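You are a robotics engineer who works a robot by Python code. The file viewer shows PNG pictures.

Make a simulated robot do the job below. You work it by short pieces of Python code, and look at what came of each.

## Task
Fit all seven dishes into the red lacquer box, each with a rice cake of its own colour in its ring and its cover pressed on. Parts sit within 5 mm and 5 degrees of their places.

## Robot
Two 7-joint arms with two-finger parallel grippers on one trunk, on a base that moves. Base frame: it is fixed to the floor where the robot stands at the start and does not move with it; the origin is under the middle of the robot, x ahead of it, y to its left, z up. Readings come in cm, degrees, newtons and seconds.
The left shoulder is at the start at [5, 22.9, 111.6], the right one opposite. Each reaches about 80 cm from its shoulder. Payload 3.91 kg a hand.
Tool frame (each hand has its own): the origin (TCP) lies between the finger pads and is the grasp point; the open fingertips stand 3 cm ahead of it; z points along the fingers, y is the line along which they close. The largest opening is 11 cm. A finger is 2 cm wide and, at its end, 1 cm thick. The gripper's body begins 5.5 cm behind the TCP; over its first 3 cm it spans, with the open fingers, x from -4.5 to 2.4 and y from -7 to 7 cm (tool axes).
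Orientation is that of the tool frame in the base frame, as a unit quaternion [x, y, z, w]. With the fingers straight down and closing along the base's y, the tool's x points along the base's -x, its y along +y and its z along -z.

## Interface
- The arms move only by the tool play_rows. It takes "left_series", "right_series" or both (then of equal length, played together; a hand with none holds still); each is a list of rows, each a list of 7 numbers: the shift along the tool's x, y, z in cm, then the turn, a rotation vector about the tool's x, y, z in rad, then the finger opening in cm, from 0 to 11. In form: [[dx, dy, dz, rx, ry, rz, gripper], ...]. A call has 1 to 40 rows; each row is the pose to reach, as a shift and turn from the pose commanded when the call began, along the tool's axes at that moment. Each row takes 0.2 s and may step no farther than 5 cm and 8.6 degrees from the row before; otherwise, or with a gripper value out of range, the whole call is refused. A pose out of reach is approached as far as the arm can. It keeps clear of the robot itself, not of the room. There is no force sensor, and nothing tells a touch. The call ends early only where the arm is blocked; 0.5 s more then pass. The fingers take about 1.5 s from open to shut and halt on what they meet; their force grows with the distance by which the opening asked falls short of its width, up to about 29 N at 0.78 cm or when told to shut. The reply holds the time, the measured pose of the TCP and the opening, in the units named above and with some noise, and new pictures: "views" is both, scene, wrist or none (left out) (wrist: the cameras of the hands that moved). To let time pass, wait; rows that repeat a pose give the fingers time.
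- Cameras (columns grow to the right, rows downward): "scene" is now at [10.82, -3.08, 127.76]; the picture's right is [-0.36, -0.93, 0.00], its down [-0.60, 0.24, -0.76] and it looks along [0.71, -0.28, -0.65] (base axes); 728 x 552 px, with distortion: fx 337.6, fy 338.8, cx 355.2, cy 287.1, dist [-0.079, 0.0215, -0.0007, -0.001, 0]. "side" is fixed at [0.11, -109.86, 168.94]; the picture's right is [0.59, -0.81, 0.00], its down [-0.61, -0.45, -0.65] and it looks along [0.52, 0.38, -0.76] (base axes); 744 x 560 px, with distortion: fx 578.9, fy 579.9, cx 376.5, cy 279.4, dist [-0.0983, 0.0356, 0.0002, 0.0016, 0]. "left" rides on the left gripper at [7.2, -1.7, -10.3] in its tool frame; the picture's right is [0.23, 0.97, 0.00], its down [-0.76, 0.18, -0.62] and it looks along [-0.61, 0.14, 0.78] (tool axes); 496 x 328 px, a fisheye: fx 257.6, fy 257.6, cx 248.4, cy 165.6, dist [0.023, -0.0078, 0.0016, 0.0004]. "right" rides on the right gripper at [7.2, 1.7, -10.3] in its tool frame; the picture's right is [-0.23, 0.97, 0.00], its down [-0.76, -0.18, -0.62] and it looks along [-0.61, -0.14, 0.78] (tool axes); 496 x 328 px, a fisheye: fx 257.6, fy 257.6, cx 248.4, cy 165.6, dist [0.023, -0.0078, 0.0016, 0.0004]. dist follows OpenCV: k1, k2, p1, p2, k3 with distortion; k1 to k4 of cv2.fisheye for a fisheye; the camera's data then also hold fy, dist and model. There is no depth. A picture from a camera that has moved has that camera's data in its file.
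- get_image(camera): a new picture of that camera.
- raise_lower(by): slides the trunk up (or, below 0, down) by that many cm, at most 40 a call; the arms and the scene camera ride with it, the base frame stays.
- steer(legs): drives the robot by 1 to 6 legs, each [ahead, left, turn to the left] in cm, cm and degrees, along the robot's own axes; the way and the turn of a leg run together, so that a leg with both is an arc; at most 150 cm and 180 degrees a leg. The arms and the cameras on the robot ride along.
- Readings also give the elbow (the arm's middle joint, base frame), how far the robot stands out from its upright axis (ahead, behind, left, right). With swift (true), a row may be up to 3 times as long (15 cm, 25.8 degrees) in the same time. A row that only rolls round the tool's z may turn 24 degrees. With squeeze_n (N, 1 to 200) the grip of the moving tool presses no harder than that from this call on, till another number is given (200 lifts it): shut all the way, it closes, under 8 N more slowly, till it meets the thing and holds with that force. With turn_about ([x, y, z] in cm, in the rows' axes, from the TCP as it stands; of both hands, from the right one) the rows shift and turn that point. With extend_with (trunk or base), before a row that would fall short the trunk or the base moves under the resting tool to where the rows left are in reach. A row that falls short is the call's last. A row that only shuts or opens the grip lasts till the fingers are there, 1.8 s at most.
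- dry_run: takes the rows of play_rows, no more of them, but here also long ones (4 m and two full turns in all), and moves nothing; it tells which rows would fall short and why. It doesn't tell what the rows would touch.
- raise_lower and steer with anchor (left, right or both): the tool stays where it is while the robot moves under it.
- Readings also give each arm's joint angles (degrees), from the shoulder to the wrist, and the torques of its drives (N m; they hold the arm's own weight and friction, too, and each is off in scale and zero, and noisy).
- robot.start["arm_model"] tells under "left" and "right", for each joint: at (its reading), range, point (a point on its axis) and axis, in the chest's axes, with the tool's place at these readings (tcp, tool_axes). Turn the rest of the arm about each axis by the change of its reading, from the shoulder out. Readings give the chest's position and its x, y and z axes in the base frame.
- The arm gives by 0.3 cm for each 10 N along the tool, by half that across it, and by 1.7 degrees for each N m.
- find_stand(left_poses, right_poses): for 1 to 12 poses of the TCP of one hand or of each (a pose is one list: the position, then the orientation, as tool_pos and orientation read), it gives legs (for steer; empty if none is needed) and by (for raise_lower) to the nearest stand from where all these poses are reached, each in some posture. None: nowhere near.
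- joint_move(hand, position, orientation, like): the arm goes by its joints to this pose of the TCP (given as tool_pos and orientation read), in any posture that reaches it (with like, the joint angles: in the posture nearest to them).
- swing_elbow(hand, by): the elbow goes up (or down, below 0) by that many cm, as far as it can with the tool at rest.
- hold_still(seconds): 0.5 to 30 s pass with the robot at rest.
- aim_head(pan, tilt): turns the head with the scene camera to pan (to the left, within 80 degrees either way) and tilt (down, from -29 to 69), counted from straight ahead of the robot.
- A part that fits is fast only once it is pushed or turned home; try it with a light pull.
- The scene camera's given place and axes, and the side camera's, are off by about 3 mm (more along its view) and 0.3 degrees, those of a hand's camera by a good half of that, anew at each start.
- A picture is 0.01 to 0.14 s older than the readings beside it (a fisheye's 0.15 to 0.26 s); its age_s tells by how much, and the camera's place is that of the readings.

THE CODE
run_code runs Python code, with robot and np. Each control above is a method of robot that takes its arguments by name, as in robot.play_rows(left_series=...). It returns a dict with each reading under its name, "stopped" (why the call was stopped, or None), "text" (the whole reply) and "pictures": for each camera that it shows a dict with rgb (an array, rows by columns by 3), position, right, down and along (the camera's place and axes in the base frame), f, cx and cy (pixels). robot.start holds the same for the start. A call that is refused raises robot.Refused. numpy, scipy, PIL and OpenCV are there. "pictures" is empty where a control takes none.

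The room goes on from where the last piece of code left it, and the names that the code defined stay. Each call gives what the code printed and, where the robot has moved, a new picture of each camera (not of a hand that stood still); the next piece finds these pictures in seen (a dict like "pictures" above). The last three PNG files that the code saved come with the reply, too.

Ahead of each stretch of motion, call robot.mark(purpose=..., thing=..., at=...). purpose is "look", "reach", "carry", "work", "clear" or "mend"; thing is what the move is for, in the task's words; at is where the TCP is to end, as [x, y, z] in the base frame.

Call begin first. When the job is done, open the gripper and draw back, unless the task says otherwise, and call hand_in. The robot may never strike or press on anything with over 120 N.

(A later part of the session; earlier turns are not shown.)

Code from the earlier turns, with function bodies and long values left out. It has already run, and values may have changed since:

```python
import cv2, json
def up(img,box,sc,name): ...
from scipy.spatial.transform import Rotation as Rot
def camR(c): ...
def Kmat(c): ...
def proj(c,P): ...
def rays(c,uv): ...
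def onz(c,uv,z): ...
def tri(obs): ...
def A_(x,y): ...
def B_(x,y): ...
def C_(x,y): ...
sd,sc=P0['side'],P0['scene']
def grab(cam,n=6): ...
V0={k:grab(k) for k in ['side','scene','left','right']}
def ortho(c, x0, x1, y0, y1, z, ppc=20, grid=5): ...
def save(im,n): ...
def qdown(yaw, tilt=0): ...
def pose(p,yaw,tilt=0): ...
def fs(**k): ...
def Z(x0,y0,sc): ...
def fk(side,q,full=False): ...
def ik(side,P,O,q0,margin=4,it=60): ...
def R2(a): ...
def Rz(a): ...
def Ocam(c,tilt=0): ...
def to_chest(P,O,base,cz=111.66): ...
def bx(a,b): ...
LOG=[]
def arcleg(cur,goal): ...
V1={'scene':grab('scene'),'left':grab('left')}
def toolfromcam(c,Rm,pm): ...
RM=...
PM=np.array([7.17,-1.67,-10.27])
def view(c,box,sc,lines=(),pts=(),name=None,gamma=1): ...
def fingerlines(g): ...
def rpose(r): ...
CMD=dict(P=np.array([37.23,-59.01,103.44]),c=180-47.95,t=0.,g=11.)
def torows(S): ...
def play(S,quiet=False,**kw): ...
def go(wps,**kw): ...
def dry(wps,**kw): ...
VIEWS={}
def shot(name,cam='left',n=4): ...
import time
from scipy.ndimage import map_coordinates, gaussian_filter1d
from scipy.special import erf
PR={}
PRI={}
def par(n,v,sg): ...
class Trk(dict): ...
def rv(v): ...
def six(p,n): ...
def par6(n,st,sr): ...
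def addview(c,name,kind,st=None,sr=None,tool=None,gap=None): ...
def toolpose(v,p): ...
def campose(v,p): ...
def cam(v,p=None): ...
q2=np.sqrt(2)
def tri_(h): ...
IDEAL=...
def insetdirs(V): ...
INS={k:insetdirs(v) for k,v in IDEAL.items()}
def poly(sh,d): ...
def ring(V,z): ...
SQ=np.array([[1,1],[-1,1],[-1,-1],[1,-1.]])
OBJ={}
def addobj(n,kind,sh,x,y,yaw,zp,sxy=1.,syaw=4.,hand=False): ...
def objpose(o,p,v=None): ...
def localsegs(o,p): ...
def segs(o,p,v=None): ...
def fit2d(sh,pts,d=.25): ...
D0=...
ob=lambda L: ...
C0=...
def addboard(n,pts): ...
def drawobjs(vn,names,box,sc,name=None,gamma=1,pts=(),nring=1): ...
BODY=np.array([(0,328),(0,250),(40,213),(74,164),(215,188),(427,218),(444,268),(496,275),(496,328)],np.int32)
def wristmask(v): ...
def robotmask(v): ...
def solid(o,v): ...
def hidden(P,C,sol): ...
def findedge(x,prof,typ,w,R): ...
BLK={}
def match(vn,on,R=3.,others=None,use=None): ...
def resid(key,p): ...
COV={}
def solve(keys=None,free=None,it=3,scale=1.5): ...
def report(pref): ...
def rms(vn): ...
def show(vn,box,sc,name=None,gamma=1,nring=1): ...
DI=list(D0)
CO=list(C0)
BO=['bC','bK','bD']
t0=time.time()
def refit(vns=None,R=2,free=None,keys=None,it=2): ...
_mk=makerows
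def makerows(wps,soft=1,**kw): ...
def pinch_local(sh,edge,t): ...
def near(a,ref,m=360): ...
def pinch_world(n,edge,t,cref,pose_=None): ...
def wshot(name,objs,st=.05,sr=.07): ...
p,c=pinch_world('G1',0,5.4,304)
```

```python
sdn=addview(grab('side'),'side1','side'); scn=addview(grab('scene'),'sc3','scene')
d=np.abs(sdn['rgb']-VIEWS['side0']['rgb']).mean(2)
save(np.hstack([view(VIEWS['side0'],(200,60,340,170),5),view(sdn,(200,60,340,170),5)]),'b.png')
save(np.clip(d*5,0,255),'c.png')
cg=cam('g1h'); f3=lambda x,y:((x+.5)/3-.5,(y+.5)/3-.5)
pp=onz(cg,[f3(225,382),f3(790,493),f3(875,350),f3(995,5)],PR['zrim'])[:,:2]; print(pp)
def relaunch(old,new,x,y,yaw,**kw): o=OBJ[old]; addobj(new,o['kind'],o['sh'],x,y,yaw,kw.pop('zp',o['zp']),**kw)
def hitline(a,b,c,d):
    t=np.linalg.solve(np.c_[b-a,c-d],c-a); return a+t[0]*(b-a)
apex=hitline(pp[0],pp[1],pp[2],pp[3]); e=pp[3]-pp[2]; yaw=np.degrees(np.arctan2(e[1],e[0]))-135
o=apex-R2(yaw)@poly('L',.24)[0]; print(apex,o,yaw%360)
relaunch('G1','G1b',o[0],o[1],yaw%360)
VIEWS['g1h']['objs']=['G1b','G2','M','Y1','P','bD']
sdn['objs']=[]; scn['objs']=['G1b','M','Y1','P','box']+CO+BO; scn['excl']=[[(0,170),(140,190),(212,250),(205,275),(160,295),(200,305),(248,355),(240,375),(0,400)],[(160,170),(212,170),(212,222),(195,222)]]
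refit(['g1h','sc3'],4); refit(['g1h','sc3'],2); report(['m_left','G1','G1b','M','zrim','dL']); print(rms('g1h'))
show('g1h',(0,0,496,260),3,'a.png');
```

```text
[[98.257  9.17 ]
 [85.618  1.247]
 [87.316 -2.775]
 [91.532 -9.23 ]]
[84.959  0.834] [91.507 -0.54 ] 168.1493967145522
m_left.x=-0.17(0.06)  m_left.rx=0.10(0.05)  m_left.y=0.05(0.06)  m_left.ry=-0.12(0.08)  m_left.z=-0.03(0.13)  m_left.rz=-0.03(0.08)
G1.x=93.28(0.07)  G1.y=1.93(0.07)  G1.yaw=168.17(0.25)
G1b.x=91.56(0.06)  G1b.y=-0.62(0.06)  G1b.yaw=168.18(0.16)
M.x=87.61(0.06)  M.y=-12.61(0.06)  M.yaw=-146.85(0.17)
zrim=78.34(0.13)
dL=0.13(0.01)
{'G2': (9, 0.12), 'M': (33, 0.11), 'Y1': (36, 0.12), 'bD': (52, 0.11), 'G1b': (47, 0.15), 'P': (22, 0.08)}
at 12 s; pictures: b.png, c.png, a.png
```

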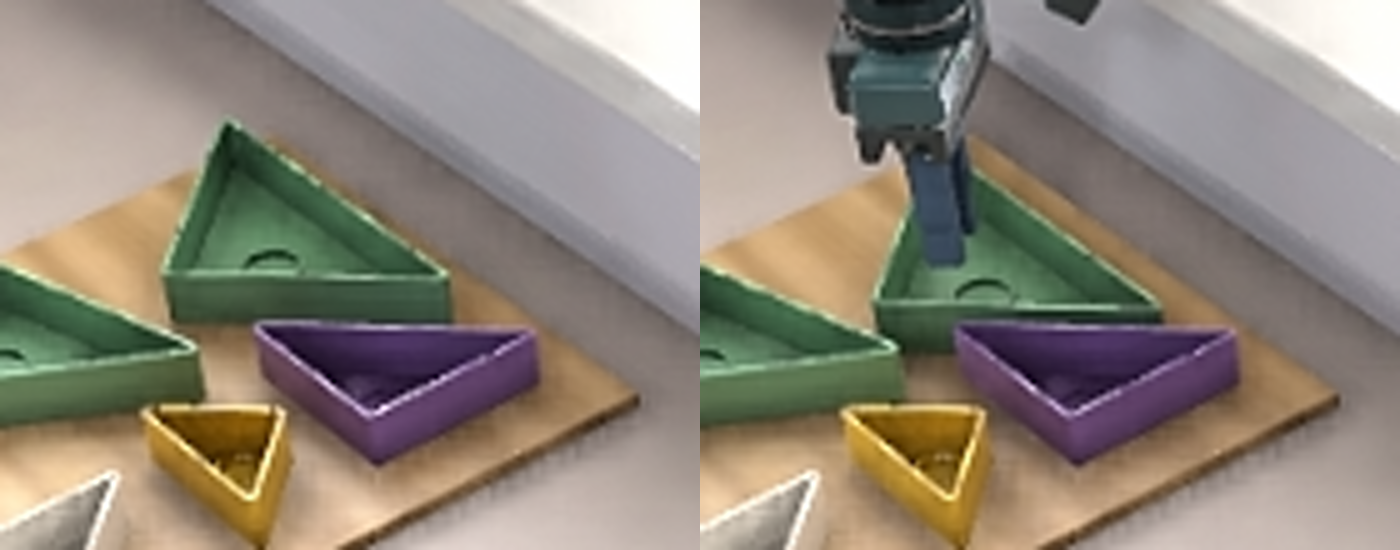

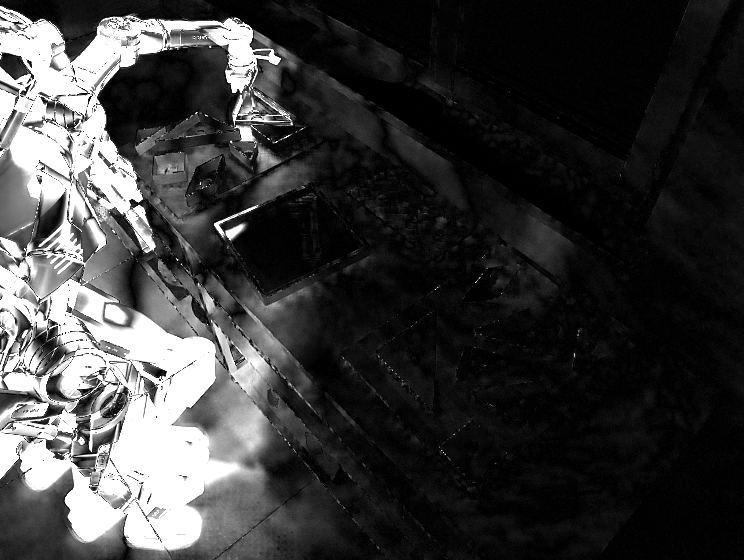

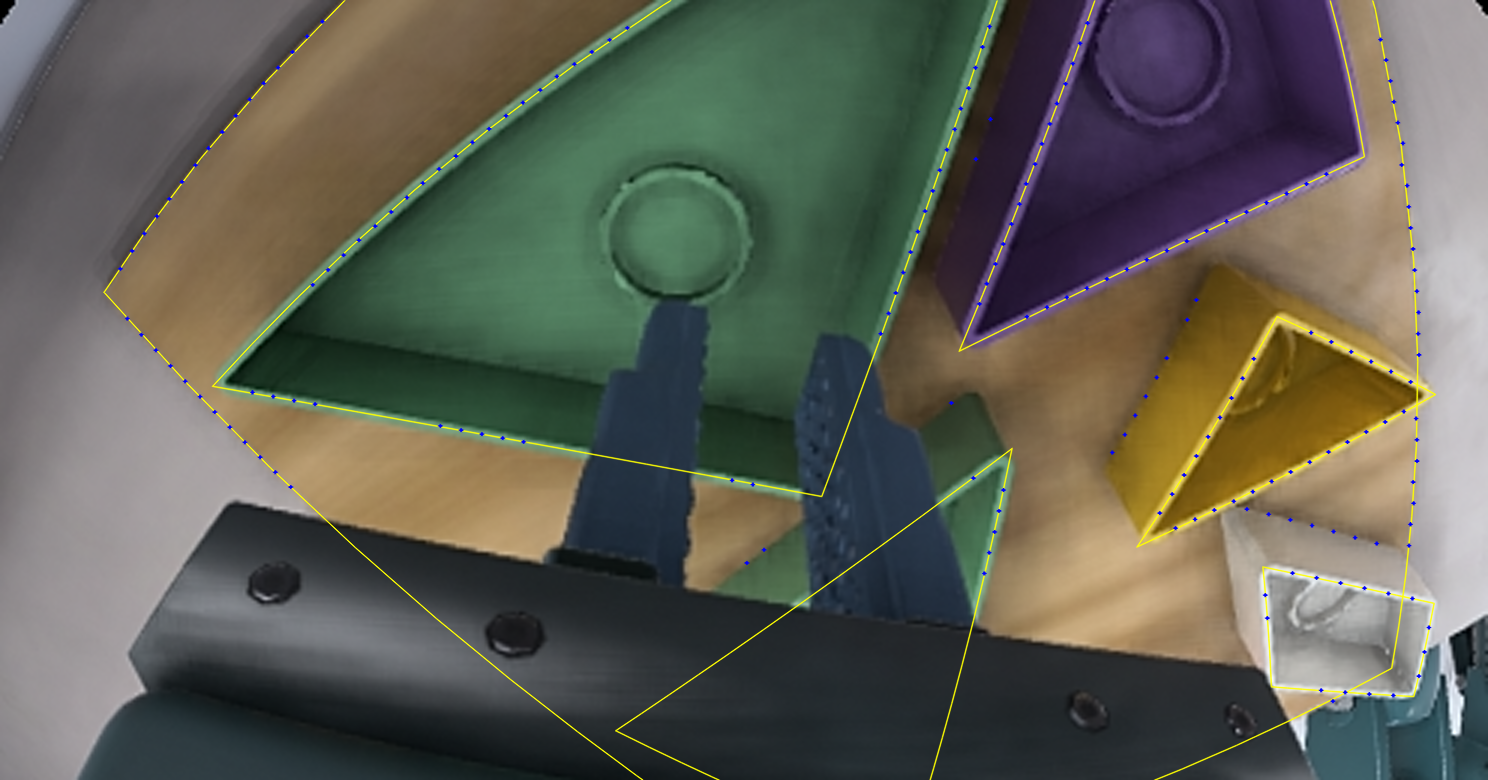

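```python
def oortho(c,org,yaw,z,ra,rb,ppc=40):
    # right = local +x, up = local +y
    a=np.arange(ra[0],ra[1],1/ppc)+.5/ppc; b=np.arange(rb[1],rb[0],-1/ppc)-.5/ppc
    A,B=np.meshgrid(a,b); W=np.stack([A.ravel(),B.ravel()],1)@R2(yaw).T+np.array(org[:2])
    uv=proj(c,np.c_[W,np.full(len(W),z)]).reshape(*A.shape,2).astype(np.float32)
    return np.clip(cv2.remap(c['rgb'].astype(np.float32),uv[...,0],uv[...,1],cv2.INTER_CUBIC),0,255),a,b
def wpoly(n,d=None,pose_=None):
    x,y,yaw=pose_ if pose_ is not None else [PR[n+'.'+k] for k in('x','y','yaw')]; sh=OBJ[n]['sh']
    return poly(sh,PR['d'+sh] if d is None else d)@R2(yaw).T+[x,y]
cg=cam('g1h')
V=wpoly('G1b',PR['dL']+.11)
for i,(t0_,t1_) in [(0,(7,11)),(1,(8,13)),(2,(4,8))]:
    e=V[(i+1)%3]-V[i]; im,a,b=oortho(cg,V[i],np.degrees(np.arctan2(e[1],e[0])),PR['zrim'],(t0_,t1_),(-.4,.4),40)
    print(i,np.round(im.mean(1)[:,1]).astype(int).tolist())
ims=[]
for z in (75.3,75.6):
    im,a,b=oortho(cg,[PR['G1b.x'],PR['G1b.y']],0,z,(-2.5,2.5),(-2.5,2.5),120); im=(255*(im/255)**.7).astype(np.uint8)
    for r_ in(1.5,1.7): cv2.circle(im,(300,300),int(r_*120),(255,255,0),1)
    ims.append(im)
save(np.hstack(ims),'a.png')
def pdist(A,B):
    def pd(P,Q):
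        e=np.roll(Q,-1,0)-Q; t=np.clip(((P[:,None]-Q[None])*e).sum(2)/(e*e).sum(1),0,1); return np.linalg.norm(P[:,None]-Q[None]-t[...,None]*e,axis=2).min()
    def sep(P,Q):
        e=np.roll(Q,-1,0)-Q; n=np.c_[e[:,1],-e[:,0]]/np.linalg.norm(e,axis=1)[:,None]
        if np.cross(e[0],e[1])<0: n=-n
        return ((P[:,None]-Q[None])*n).sum(2).min(0).max()
    s_=max(sep(A,B),sep(B,A)); return s_ if s_<0 else min(pd(A,B),pd(B,A))
def fingers2d(p,c,g,t=1.05): return [np.array([[1,g/2],[1,g/2+t],[-1,g/2+t],[-1,g/2]])*[1,sg]@R2(c).T+p for sg in(1,-1)]
for t in(2.8,3.2,3.6,4,5.4):
    p,c=pinch_world('G1b',0,t,304); print(t,p,[[round(min(pdist(F,wpoly(n)) for F in fingers2d(p,c,g)),2) for n in('M','G2')] for g in(1.2,1.6)])
ct=cam('g1h'); P_,O_=toolpose(VIEWS['g1h'],PR)
view(ct,(180,85,340,200),8,[P_+np.array(l)@O_.T for l in fingerlines(2.03)],name='b.png',gamma=.6);
```

```text
0 [88, 89, 89, 90, 90, 89, 89, 91, 100, 114, 129, 139, 142, 141, 139, 139, 139, 140, 139, 132, 117, 94, 68, 47, 36, 33, 34, 36, 36, 37, 37, 37]
1 [75, 73, 72, 70, 68, 66, 64, 67, 80, 102, 124, 139, 144, 144, 142, 139, 138, 140, 144, 144, 132, 110, 87, 72, 67, 67, 68, 68, 67, 67, 67, 67]
2 [77, 77, 77, 76, 75, 73, 72, 75, 82, 95, 112, 128, 141, 151, 157, 160, 161, 161, 159, 157, 154, 152, 149, 146, 144, 142, 140, 139, 137, 137, 136, 135]
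2.8 [86.536 -1.594] [[np.float64(0.62), np.float64(1.73)], [np.float64(0.62), np.float64(1.55)]]
3.2 [86.755 -1.928] [[np.float64(0.23), np.float64(1.93)], [np.float64(0.22), np.float64(1.75)]]
3.6 [86.974 -2.263] [[np.float64(0.08), np.float64(2.12)], [np.float64(-0.12), np.float64(1.95)]]
4 [87.193 -2.598] [[np.float64(0.08), np.float64(2.32)], [np.float64(-0.12), np.float64(2.15)]]
5.4 [87.959 -3.77 ] [[np.float64(0.08), np.float64(3.02)], [np.float64(-0.12), np.float64(2.85)]]
at 12 s; pictures: a.png, b.png
```

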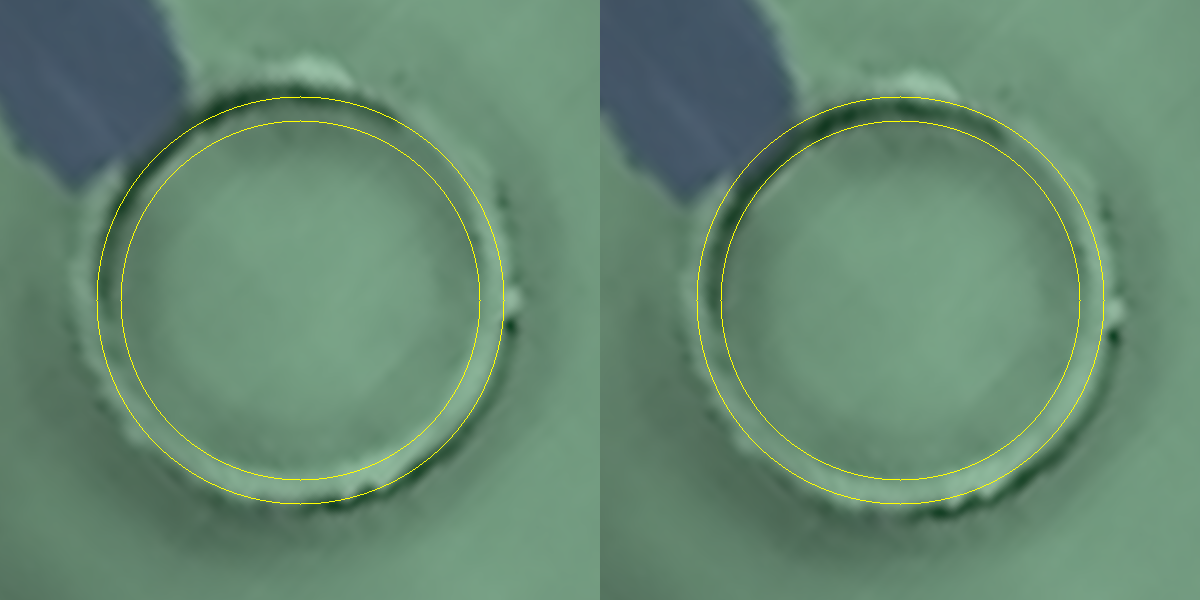

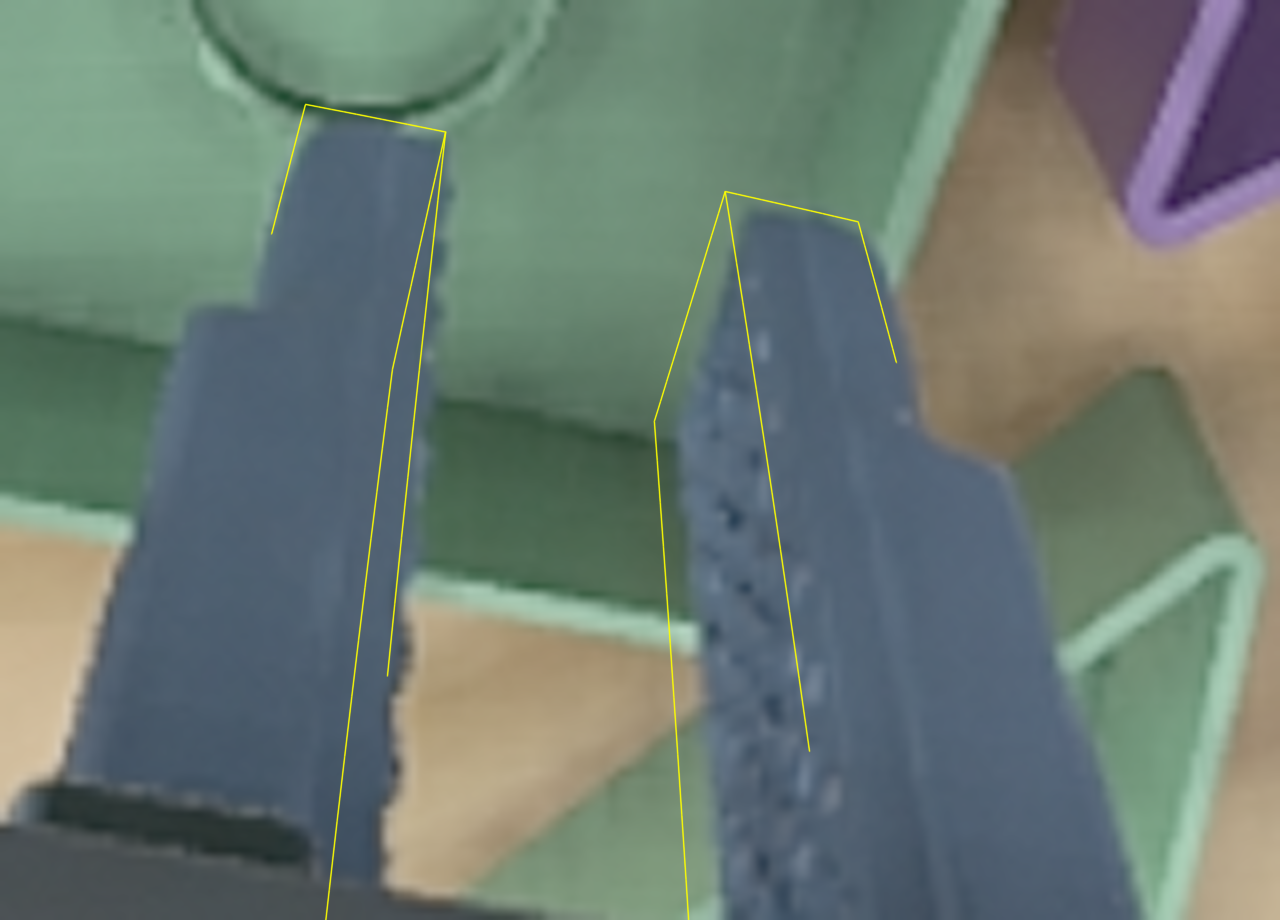

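```python
par('wall',.30,.001)
for k in IDEAL: par('d'+k,.1,.03)
refit(R=2,it=2); print({n:round(float(PR[n]),3) for n in PR if '.' not in n})
def terr(vn=None):
    """where the tool really is, less where it was told to be"""
    if vn: v=VIEWS[vn]; P,O=toolpose(v,PR); Pc,Oc=v['cmd']
    else: P,O=rpose(LOG[-1]); Pc,Oc=CMD['P'],Ocam(CMD['c'],CMD['t'])
    return P-Pc,Rot.from_matrix(O@Oc.T).as_rotvec(degrees=True)
def grip(g,n=1,**kw): return play([np.r_[CMD['P'],CMD['c'],CMD['t'],g]]*n,**kw)
e,er=terr('g1h'); p,c=pinch_world('G1b',0,2.7,304); print(p,c,e,er)
T=np.r_[p,79.3]-e; c-=er[2]
robot.mark(purpose='reach',thing='large green dish',at=[p[0],p[1],79.3])
go([([T[0],T[1],82.8],c,0,1.6),(T,c,0,1.6)],vmax=[1.6,1.4],ease=1.5,soft=0)
grip(0,2)
wshot('g1g',['G1b','G2','M','Y1','P','bD'])
relaunch('G1b','G1c',PR['G1b.x'],PR['G1b.y'],PR['G1b.yaw']); VIEWS['g1g']['objs'][0]='G1c'
refit(['g1g'],5); refit(['g1g'],2); report(['m_left','v_g1g','G1b','G1c','zrim']); print(rms('g1g'))
show('g1g',(0,0,496,260),3,'a.png');
```

```text
{'dL': 0.086, 'cL': 0.151, 'dM': 0.08, 'cM': 0.153, 'dS': 0.077, 'cS': 0.116, 'dQ': 0.082, 'cQ': 0.093, 'dP': 0.075, 'cP': 0.092, 'wall': 0.3, 'dishH': 3.089, 'coverT': 0.3, 'Hg': 12.613, 'zg': -0.018, 'Hi': 12.147, 'Ho': 13.076, 'boxH': 2.887, 'boardT': 0.864, 'zrim': 78.354, 'zcov': 75.631, 'zbox': 77.016, 'zboard': 74.878}
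[86.472 -1.489] 303.1352854800667 [ 0.161 -0.094 -0.253] [-0.057  0.3    0.173]
t 13.7 P [86.45 -1.41 79.55] err [ 0.139 -0.015 -0.003] rot [ 0.21   0.147 -0.193] gap 1.61 q [75.9, 88.1, -103.0, 63.2, -77.6, 65.9, -36.8] elb 110.42 cz 111.53
t 14.5 P [86.43 -1.4  79.56] err [ 0.119 -0.005  0.007] rot [ 0.21   0.147 -0.193] gap 0.24 q [75.9, 88.1, -103.0, 63.2, -77.6, 65.9, -36.7] elb 110.42 cz 111.53
m_left.x=-0.15(0.06)  m_left.rx=0.09(0.05)  m_left.y=0.04(0.05)  m_left.ry=-0.14(0.07)  m_left.z=-0.02(0.12)  m_left.rz=-0.05(0.07)
v_g1g.x=0.03(0.03)  v_g1g.rx=-0.01(0.06)  v_g1g.y=0.01(0.04)  v_g1g.ry=0.02(0.05)  v_g1g.z=-0.04(0.03)  v_g1g.rz=0.09(0.05)
G1b.x=91.53(0.05)  G1b.y=-0.62(0.05)  G1b.yaw=168.12(0.14)
G1c.x=91.50(0.05)  G1c.y=-0.66(0.05)  G1c.yaw=167.94(0.17)
zrim=78.37(0.13)
{'G1c': (42, 0.03), 'G2': (5, 0.06), 'M': (41, 0.06), 'Y1': (41, 0.03), 'P': (22, 0.07), 'bD': (40, 0.1)}
at 15 s; pictures: scene, left, side, a.png
```

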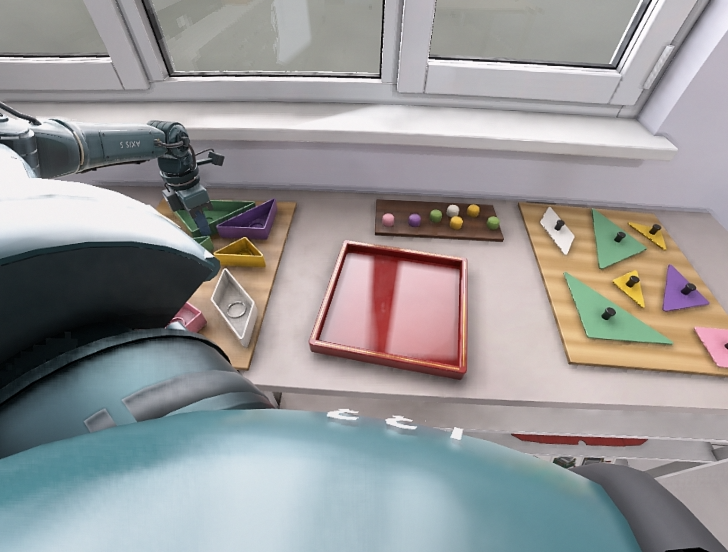

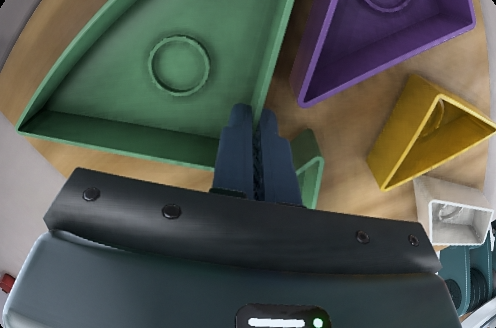

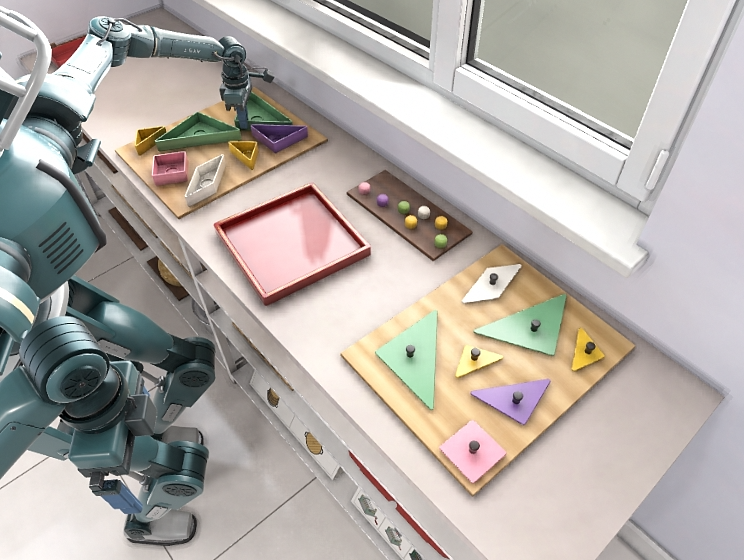

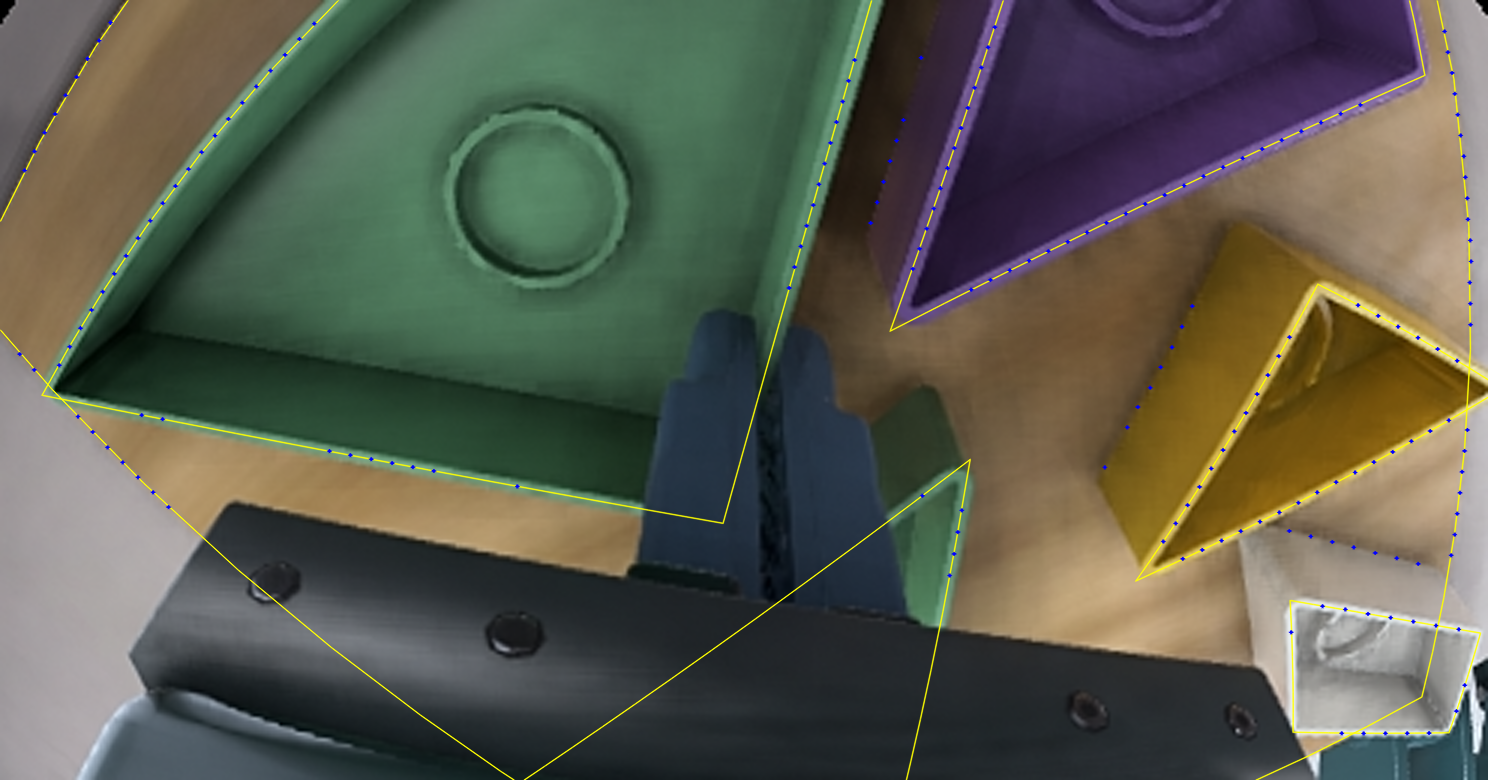

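```python
def objpose(o,p,v=None):
    n=o['n']
    if o['hand']:   # upright frame riding on the tool (x = tool x, z = up); it may sag about the pinch
        P,O=toolpose(v,p); F=O@np.diag([1,-1,-1.]); piv=np.array([0,0,-2.])
        Rt=rv(np.radians([p[n+'.rx'],p[n+'.ry'],0]))
        return P+F@(piv+Rt@(np.array([p[n+'.x'],p[n+'.y'],p[n+'.z']])-piv)),F@Rt@rv([0,0,np.radians(p[n+'.yaw'])])
    return np.array([p[n+'.x'],p[n+'.y'],p[o['zp']]]),rv([0,0,np.radians(p[n+'.yaw'])])
def inhand(old,new,vn,sxy=.06,sz=.04,syaw=.4,st=1.5):
    t,R=objpose(OBJ[old],PR); P,O=toolpose(VIEWS[vn],PR); F=O@np.diag([1,-1,-1.]); l=F.T@(t-P); Rl=F.T@R
    yaw=np.degrees(np.arctan2(Rl[1,0],Rl[0,0])); tl=Rot.from_matrix(Rl@Rz(-yaw)).as_rotvec(degrees=True)
    piv=np.array([0,0,-2.]); l=piv+rv(np.radians([tl[0],tl[1],0])).T@(l-piv)
    addobj(new,OBJ[old]['kind'],OBJ[old]['sh'],l[0],l[1],yaw,None,sxy,syaw,True); par(new+'.z',l[2],sz); par(new+'.rx',tl[0],st); par(new+'.ry',tl[1],st)
SLOT={'G1':('L',[(0,0),(2,-2),(2,2)]),'G2':('L',[(0,0),(2,2),(-2,2)]),'M':('M',[(-2,-2),(0,-2),(-2,0)]),'Y1':('S',[(-1,1),(-2,2),(-2,0)]),
'Y2':('S',[(0,0),(-1,-1),(1,-1)]),'Q':('Q',[(0,0),(-1,1),(-2,0),(-1,-1)]),'P':('P',[(2,-2),(1,-1),(-1,-1),(0,-2)])}
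SL={n:np.array(fit2d(sh,np.array(p_)*6.,0)) for n,(sh,p_) in SLOT.items()}; print(SL)
BOX='box'
def slotpose(n,off=(0,0),dyaw=0):
    by=PR[BOX+'.yaw']; p=np.array([PR[BOX+'.x'],PR[BOX+'.y']])+R2(by)@(SL[n][:2]+np.array(off)); return np.array([p[0],p[1],SL[n][2]+by+dyaw])
def toolfor(h,target,cref):
    """level tool pose (xy, c) that puts the held thing h on the target pose"""
    c=near(target[2]-PR[h+'.yaw'],cref); return target[:2]-R2(c)@[PR[h+'.x'],PR[h+'.y']],c
def heldpose(h,vn):
    t,R=objpose(OBJ[h],PR,VIEWS[vn]); return t,np.degrees(np.arctan2(R[1,0],R[0,0])),R
inhand('G1c','hG1','g1g'); report(['hG1'])
p,c=toolfor('hG1',slotpose('G1',(-.3,0)),CMD['c']); print(p,c)
P0_=CMD['P'].copy()
wps=[(P0_+[0,0,6.5],CMD['c'],0,0),([p[0]+2,p[1]+3,86],c,0,0),([p[0],p[1],82.8],c,0,0)]
print(dry(wps))
robot.mark(purpose='carry',thing='large green dish',at=[p[0],p[1],79.7])
go(wps,vmax=[2.2,3.6,1.8],soft=2)
wshot('g1p',['hG1','box'])
refit(['g1p'],5); refit(['g1p'],2); report(['m_left','v_g1p','hG1','box','zbox','Hi','Hg']); print(rms('g1p'))
show('g1p',(0,0,496,260),3,'a.png');
```

```text
{'G1': array([  7.029,   0.   , 180.   ]), 'G2': array([  0.   ,   7.029, -90.   ]), 'M': array([  -8.485,   -8.485, -135.   ]), 'Y1': array([-9.515,  6.   ,  0.   ]), 'Y2': array([ 0.   , -3.515, 90.   ]), 'Q': array([ -6.,   0., -45.]), 'P': array([ 3., -9.,  0.])}
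hG1.x=2.13(nan)  hG1.y=4.63(nan)  hG1.yaw=-134.92(nan)  hG1.z=-1.15(nan)  hG1.rx=0.03(nan)  hG1.ry=-0.26(nan)
[ 63.489 -42.378] 294.89898197923173
every row is in reach
t 19.2 P [ 63.55 -42.39  82.61] err [ 0.061 -0.012 -0.19 ] rot [-0.132  0.22   0.106] gap 0.24 q [82.9, 49.8, -98.7, 99.5, -96.8, 76.9, 33.7] elb 108.55 cz 111.54
m_left.x=-0.16(0.04)  m_left.rx=0.10(0.05)  m_left.y=0.00(0.04)  m_left.ry=-0.15(0.07)  m_left.z=-0.00(0.06)  m_left.rz=-0.07(0.07)
v_g1p.x=0.01(0.04)  v_g1p.rx=0.04(0.07)  v_g1p.y=0.10(0.04)  v_g1p.ry=-0.03(0.07)  v_g1p.z=0.02(0.03)  v_g1p.rz=-0.05(0.07)
hG1.x=2.13(0.04)  hG1.y=4.68(0.04)  hG1.yaw=-135.01(0.16)  hG1.z=-1.15(0.04)  hG1.rx=-0.15(0.29)  hG1.ry=-0.38(0.81)
box.x=62.31(0.05)  box.y=-40.14(0.04)  box.yaw=-19.89(0.08)
zbox=76.98(0.07)
Hi=12.15(0.02)
Hg=12.65(0.02)
{'hG1': (56, 0.05), 'box': (56, 0.39)}
at 19 s; pictures: scene, left, side, a.png
```

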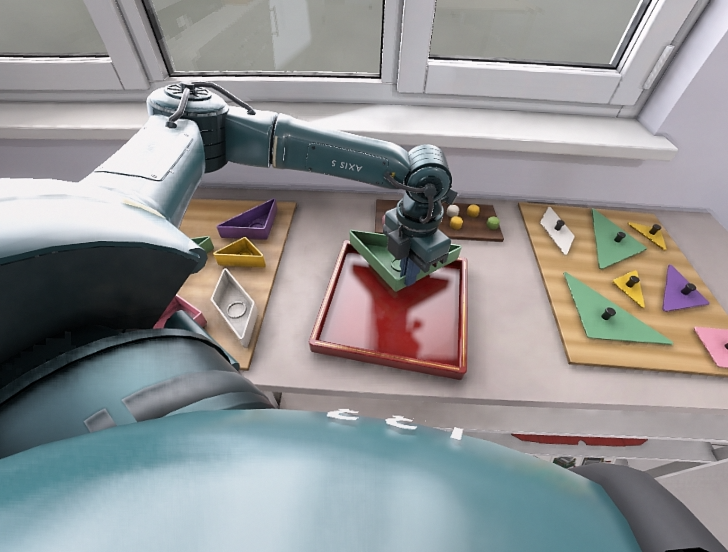

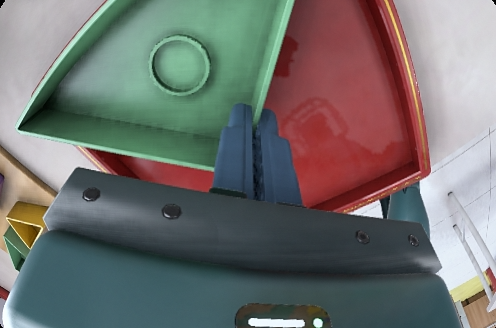

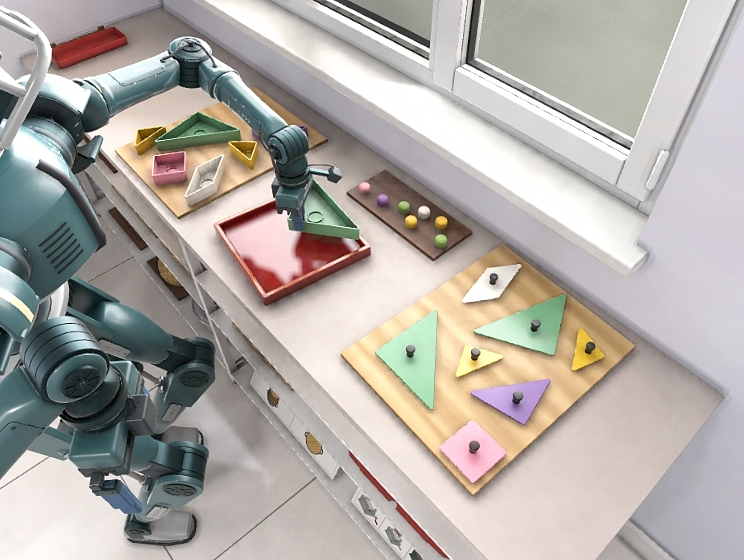

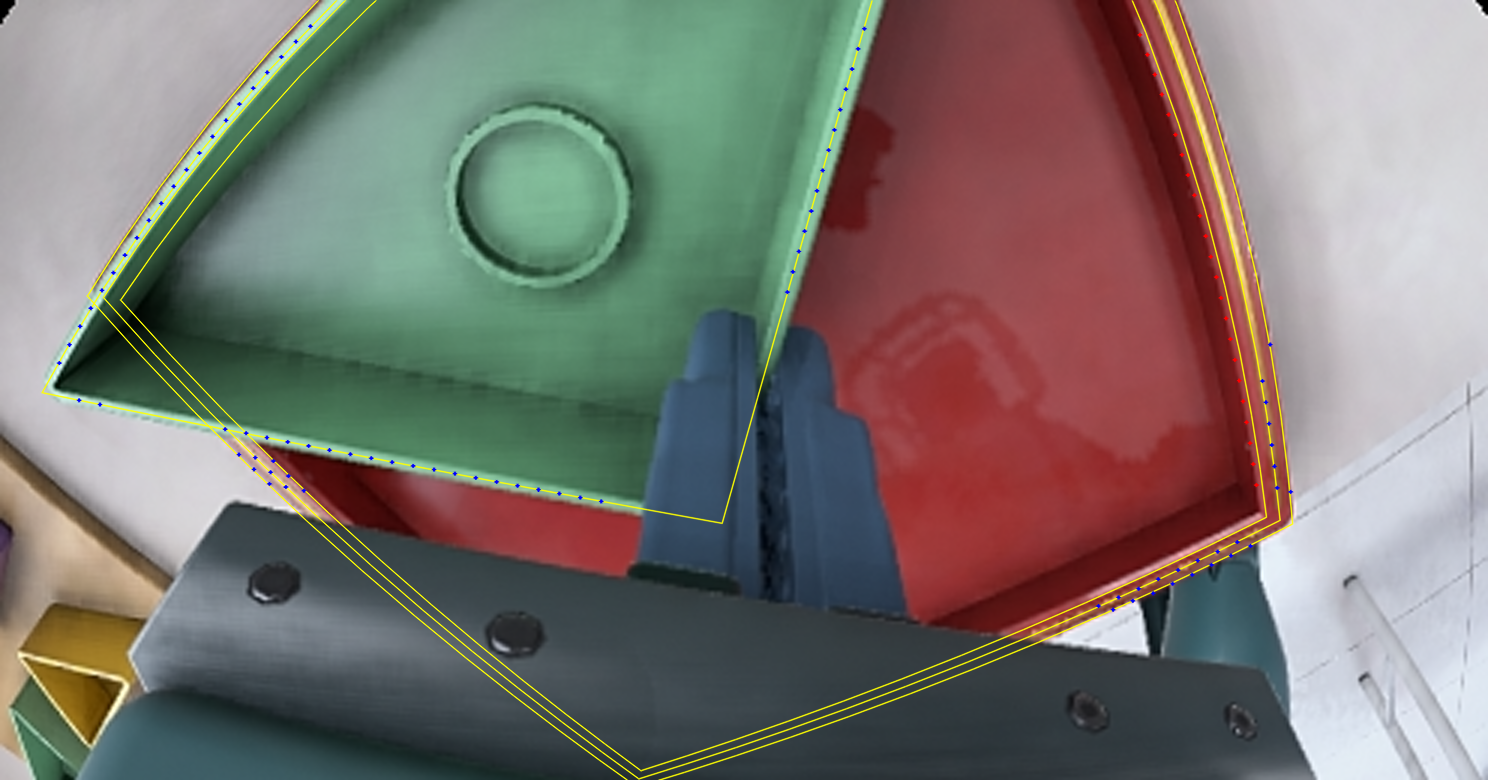

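```python
cg=cam('g1p')
a=view(cg,(355,0,440,110),8,gamma=.6); b=view(cg,(345,105,440,215),8,gamma=.6)
save(np.hstack([a,b]),'a.png')
import matplotlib; matplotlib.use('Agg'); import matplotlib.pyplot as plt
fig,ax=plt.subplots(3,2,figsize=(15,11))
for axx,(vn,side_,rng) in zip(ax.ravel(),[('g1p',-90,(-4,2)),('g1p',-90,(-10,-7)),('g1p',180,(5,9)),('w1',-90,(-2,4)),('w1',180,(-9,-4)),('w2',90,(8,11))]):
    c_=cam(vn); im,a,b=oortho(c_,[PR['box.x'],PR['box.y']],PR['box.yaw']+side_,PR['zbox'],(8,14),rng,50)
    for k,col in enumerate('rgb'): axx.plot(a,im.mean(0)[:,k],col)
    l=R2(-PR['box.yaw']-side_)@(c_['position'][:2]-[PR['box.x'],PR['box.y']]); axx.set_title('%s side %d cam at %.2f, h %.2f'%(vn,side_,l[0],c_['position'][2]-PR['zbox'])); axx.set_xticks(np.arange(8,14.1,.5)); axx.grid()
plt.tight_layout(); plt.savefig('b.png',dpi=90)
```

```text
Traceback (most recent call last):
  File "code20", line 5, in <module>
    import matplotlib; matplotlib.use('Agg'); import matplotlib.pyplot as plt
    ^^^^^^^^^^^^^^^^^
ModuleNotFoundError: No module named 'matplotlib'
at 19 s; pictures: a.png
```

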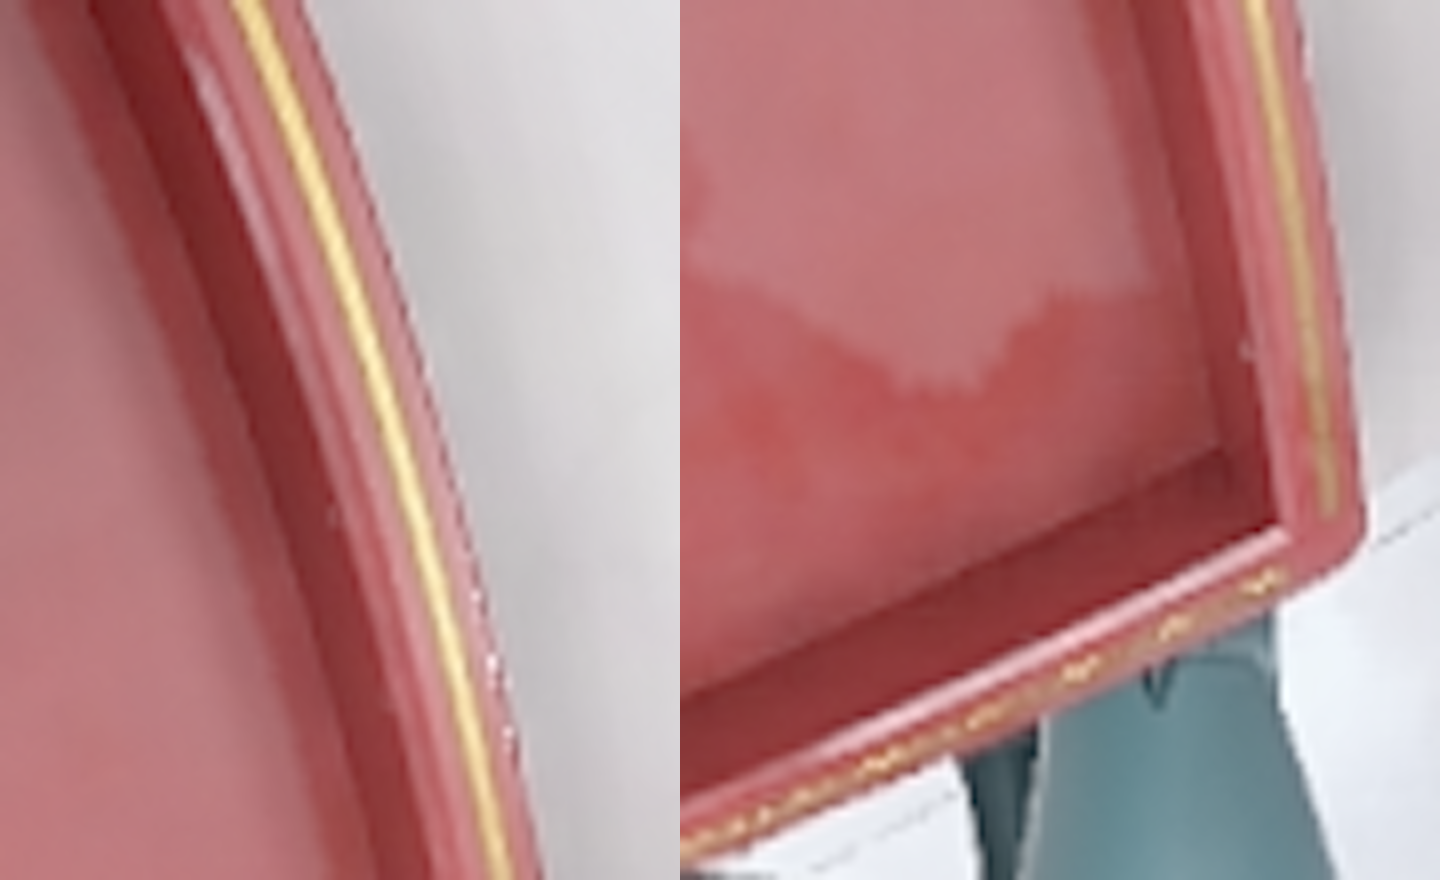

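```python
def plot(x,Y,title,W=740,H=300,step=.5):
    im=np.full((H,W,3),255,np.uint8); fx=lambda u:(u-x[0])/(x[-1]-x[0])*(W-1)
    for t in np.arange(np.ceil(x[0]/step)*step,x[-1],step):
        cv2.line(im,(int(fx(t)),0),(int(fx(t)),H),(200,200,200),1); cv2.putText(im,'%g'%round(t,2),(int(fx(t))+2,H-4),0,.4,(0,0,0),1)
    for k,col in enumerate([(220,0,0),(0,160,0),(0,0,220)]):
        cv2.polylines(im,[np.c_[fx(x),H-1-Y[:,k]/260*H].astype(np.int32)],False,col,1,cv2.LINE_AA)
    cv2.putText(im,title,(5,14),0,.5,(0,0,0),1); cv2.rectangle(im,(0,0),(W-1,H-1),(0,0,0),1); return im
ims=[]
for vn,side_,rng in [('g1p',-90,(-4,2)),('g1p',-90,(-10,-7)),('g1p',180,(5,9)),('w1',-90,(0,5)),('w1',0,(-10,-5)),('w2',90,(7,10))]:
    c_=cam(vn); im,a,b=oortho(c_,[PR['box.x'],PR['box.y']],PR['box.yaw']+side_,PR['zbox'],(9,13.8),rng,50)
    l=R2(-PR['box.yaw']-side_)@(c_['position'][:2]-[PR['box.x'],PR['box.y']])
    ims.append(plot(a,im.mean(0),'%s side %d cam at %.2f, h %.2f'%(vn,side_,l[0],c_['position'][2]-PR['zbox'])))
save(np.vstack([np.hstack(ims[i:i+2]) for i in(0,2,4)]),'b.png')
```

```text
at 19 s; pictures: b.png
```

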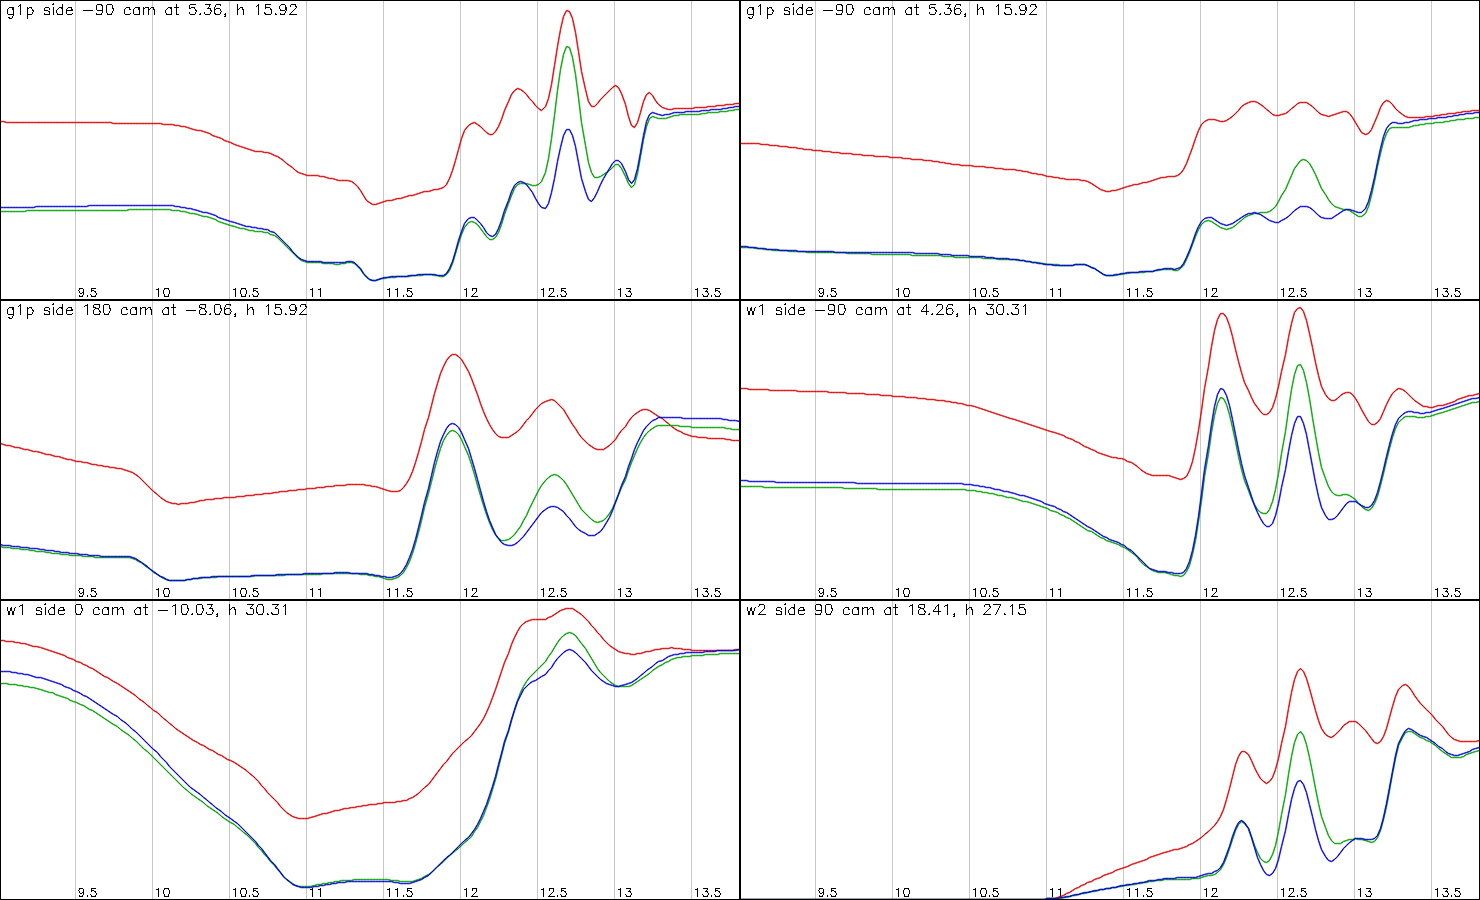

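```python
b=BLK[('g1p','box')]; print(np.bincount(b['ids']))
_fe=findedge; DBG=[]
def findedge(x,prof,typ,w,R):
    f=_fe(x,prof,typ,w,R); DBG.append((typ,round(w,1),None if f is None else np.round(f,2).tolist())); return f
match('g1p','box',2); print(DBG); findedge=_fe
save(VIEWS['g1p']['mask']*255,'a.png')
```

```text
[ 3  8  6  0  3  0 23  0  3  8  2]
[('gold', np.float64(1.5), [-0.02, 36.59]), ('gold', np.float64(1.5), [-0.07, 37.17]), ('gold', np.float64(1.5), [-0.07, 40.37]), ('gold', np.float64(1.2), [-0.17, 23.95]), ('gold', np.float64(1.2), [-0.15, 35.48]), ('gold', np.float64(1.2), [-0.15, 21.94]), ('gold', np.float64(1.2), [0.01, 28.38]), ('gold', np.float64(1.2), [-0.01, 14.92]), ('gold', np.float64(1.2), [-0.18, 29.06]), ('gold', np.float64(1.2), [0.31, 13.41]), ('gold', np.float64(1.2), [0.03, 25.68]), ('gold', np.float64(1.2), [-0.17, 11.17]), ('gold', np.float64(1.9), [0.15, 26.2]), ('gold', np.float64(1.9), [0.17, 28.26]), ('gold', np.float64(2.0), [0.23, 30.99]), ('gold', np.float64(2.0), [0.34, 34.14]), ('gold', np.float64(2.0), [0.39, 35.93]), ('gold', np.float64(2.1), [0.42, 41.46]), ('gold', np.float64(2.1), [0.45, 46.47]), ('gold', np.float64(2.2), [0.51, 48.46]), ('gold', np.float64(2.2), [0.57, 56.42]), ('gold', np.float64(2.3), [0.58, 61.51]), ('gold', np.float64(2.3), [0.62, 67.3]), ('gold', np.float64(2.3), [0.63, 66.23]), ('gold', np.float64(2.4), [0.65, 67.36]), ('gold', np.float64(2.4), [0.67, 69.07]), ('gold', np.float64(2.5), [0.72, 70.74]), ('gold', np.float64(2.5), [0.73, 72.43]), ('gold', np.float64(2.5), [0.75, 74.56]), ('gold', np.float64(2.6), [0.8, 75.74]), ('gold', np.float64(2.6), [0.81, 75.69]), ('gold', np.float64(2.6), [0.81, 75.81]), ('gold', np.float64(2.6), [0.82, 76.11]), ('gold', np.float64(2.7), [0.85, 78.63]), ('gold',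 np.float64(2.7), [0.85, 78.83]), ('up', 0.8, [0.16, 96.82]), ('up', 0.8, [0.27, 87.42]), ('up', 0.8, [0.2, 83.02]), ('up', 0.8, None), ('up', 0.8, None), ('up', 0.8, None), ('up', 0.8, None), ('up', 0.8, None), ('up', 0.8, None), ('up', 0.8, None), ('up', 0.8, None), ('up', 0.8, None), ('up', 0.8, None), ('up', 0.8, None), ('up', 0.8, None), ('up', 0.8, None), ('up', 0.8, None), ('up', 0.8, None), ('up', 0.8, None), ('up', 0.8, None), ('up', 0.8, None), ('up', 0.8, [1.53, 31.72]), ('up', 0.8, [1.6, 40.3]), ('up', 0.8, [1.66, 43.02]), ('up', 0.8, None), ('up', 0.8, None), ('up', 0.8, None), ('up', 0.8, None), ('up', 0.8, None), ('up', 0.8, None), ('up', 0.8, None), ('up', 0.8, None), ('up', 0.8, None), ('up', 0.8, None), ('up', 0.8, None), ('step', 0.8, [-0.47, 42.43]), ('step', 0.8, [-0.42, 43.75]), ('step', 0.8, [-0.52, 43.24]), ('step', 0.8, [-0.05, 140.63]), ('step', 0.8, [-0.19, 54.62]), ('step', 0.8, [0.43, 47.23]), ('step', 0.8, [0.32, 28.21]), ('step', 0.8, [0.3, 35.41]), ('step', 0.8, [0.2, 50.64]), ('step', 0.8, [0.14, 33.37]), ('step', 0.8, [0.89, 30.45]), ('step', 0.8, [0.28, 110.05]), ('step', 0.8, [0.35, 85.4]), ('step', 0.8, [0.42, 65.72]), ('step', 0.8, [0.42, 62.43]), ('step', 0.8, [0.44, 55.39]), ('step', 0.8, [0.55, 54.26]), ('step', 0.8, [0.47, 43.29]), ('step', 0.8, [0.2, 54.46]), ('step', 0.8, [0.75, 62.93]), ('step', 0.8, [0.64, 49.27]), ('step', 0.8, [0.94, 49.55]), ('step', 0.8, [0.94, 40.03]), ('step', 0.8, [1.0, 25.52]), ('step', 0.8, [1.26, 36.7]), ('step', 0.8, [1.01, 45.64]), ('step', 0.8, [0.92, 51.62]), ('step', 0.8, [0.93, 49.86]), ('step', 0.8, [0.95, 62.51]), ('step', 0.8, [1.0, 63.28]), ('step', 0.8, [0.98, 64.66]), ('step', 0.8, [0.96, 65.57]), ('step', 0.8, [1.07, 75.61]), ('step', 0.8, [1.14, 73.16]), ('step', 0.8, [0.12, 78.02]), ('step',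 0.8, [-1.46, 92.58]), ('step', 0.8, [-1.48, 89.82]), ('step', 0.8, [-1.38, 97.6]), ('step', 0.8, [-1.32, 87.68]), ('step', 0.8, [-1.48, 90.92]), ('step', 0.8, [-1.32, 87.85]), ('step', 0.8, [-1.23, 88.25]), ('step', 0.8, [-1.31, 88.6]), ('step', 0.8, [-1.2, 90.12]), ('step', 0.8, [-1.31, 85.04]), ('step', 0.8, [-1.2, 77.92]), ('step', 0.8, [0.37, 75.06]), ('step', 0.8, [-1.31, 78.75]), ('step', 0.8, [0.41, 71.96])]
at 19 s; pictures: a.png
```

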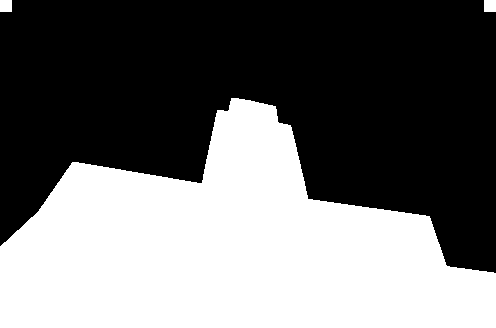

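```python
par('Hi',12.07,.001)
_match=match
def match(vn,on,R=3.,others=None,use=None):
    if OBJ[on]['kind']=='box' and use is None: use=['gold','outer'] if VIEWS[vn]['kind']=='left' else ['outer','foot']
    return _match(vn,on,R,others,use)
refit(R=2.5); refit(R=2)
report(['m_left','v_g1p','v_w1','hG1','box','zbox','Ho','Hg','zg','zrim']); print(rms('g1p'))
def slotdev(n,t,yaw):
    s_=slotpose(n); return np.r_[R2(-PR[BOX+'.yaw'])@(np.array(t[:2])-s_[:2]),(yaw-s_[2]+180)%360-180]
t,yaw,R=heldpose('hG1','g1p'); print(t,yaw,R[2],slotdev('G1',t,yaw),terr('g1p'),terr())
```

```text
m_left.x=-0.19(0.05)  m_left.rx=0.05(0.05)  m_left.y=-0.03(0.04)  m_left.ry=-0.16(0.07)  m_left.z=0.02(0.06)  m_left.rz=-0.12(0.07)
v_g1p.x=-0.00(0.04)  v_g1p.rx=0.04(0.07)  v_g1p.y=0.11(0.04)  v_g1p.ry=0.01(0.06)  v_g1p.z=0.01(0.03)  v_g1p.rz=-0.02(0.07)
v_w1.x=-0.09(0.06)  v_w1.rx=0.07(0.06)  v_w1.y=-0.08(0.05)  v_w1.ry=-0.01(0.10)  v_w1.z=-0.05(0.04)  v_w1.rz=-0.12(0.06)
hG1.x=2.12(0.04)  hG1.y=4.69(0.04)  hG1.yaw=-134.87(0.21)  hG1.z=-1.15(0.04)  hG1.rx=-0.31(0.33)  hG1.ry=0.16(1.05)
box.x=62.28(0.05)  box.y=-40.16(0.04)  box.yaw=-19.96(0.09)
zbox=76.96(0.07)
Ho=13.11(0.03)
Hg=12.64(0.02)
zg=-0.00(0.03)
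zrim=78.34(0.06)
{'hG1': (45, 0.04), 'box': (70, 0.1)}
[ 68.696 -42.219  81.415] 160.11087086507297 [0.009 0.005 1.   ] [-0.301  0.253  0.07 ] (array([ 0.057,  0.099, -0.184]), array([-0.094,  0.234,  0.084])) (array([ 0.061, -0.012, -0.19 ]), array([-0.132,  0.22 ,  0.106]))
at 19 s; pictures: none, as the robot has not moved
```

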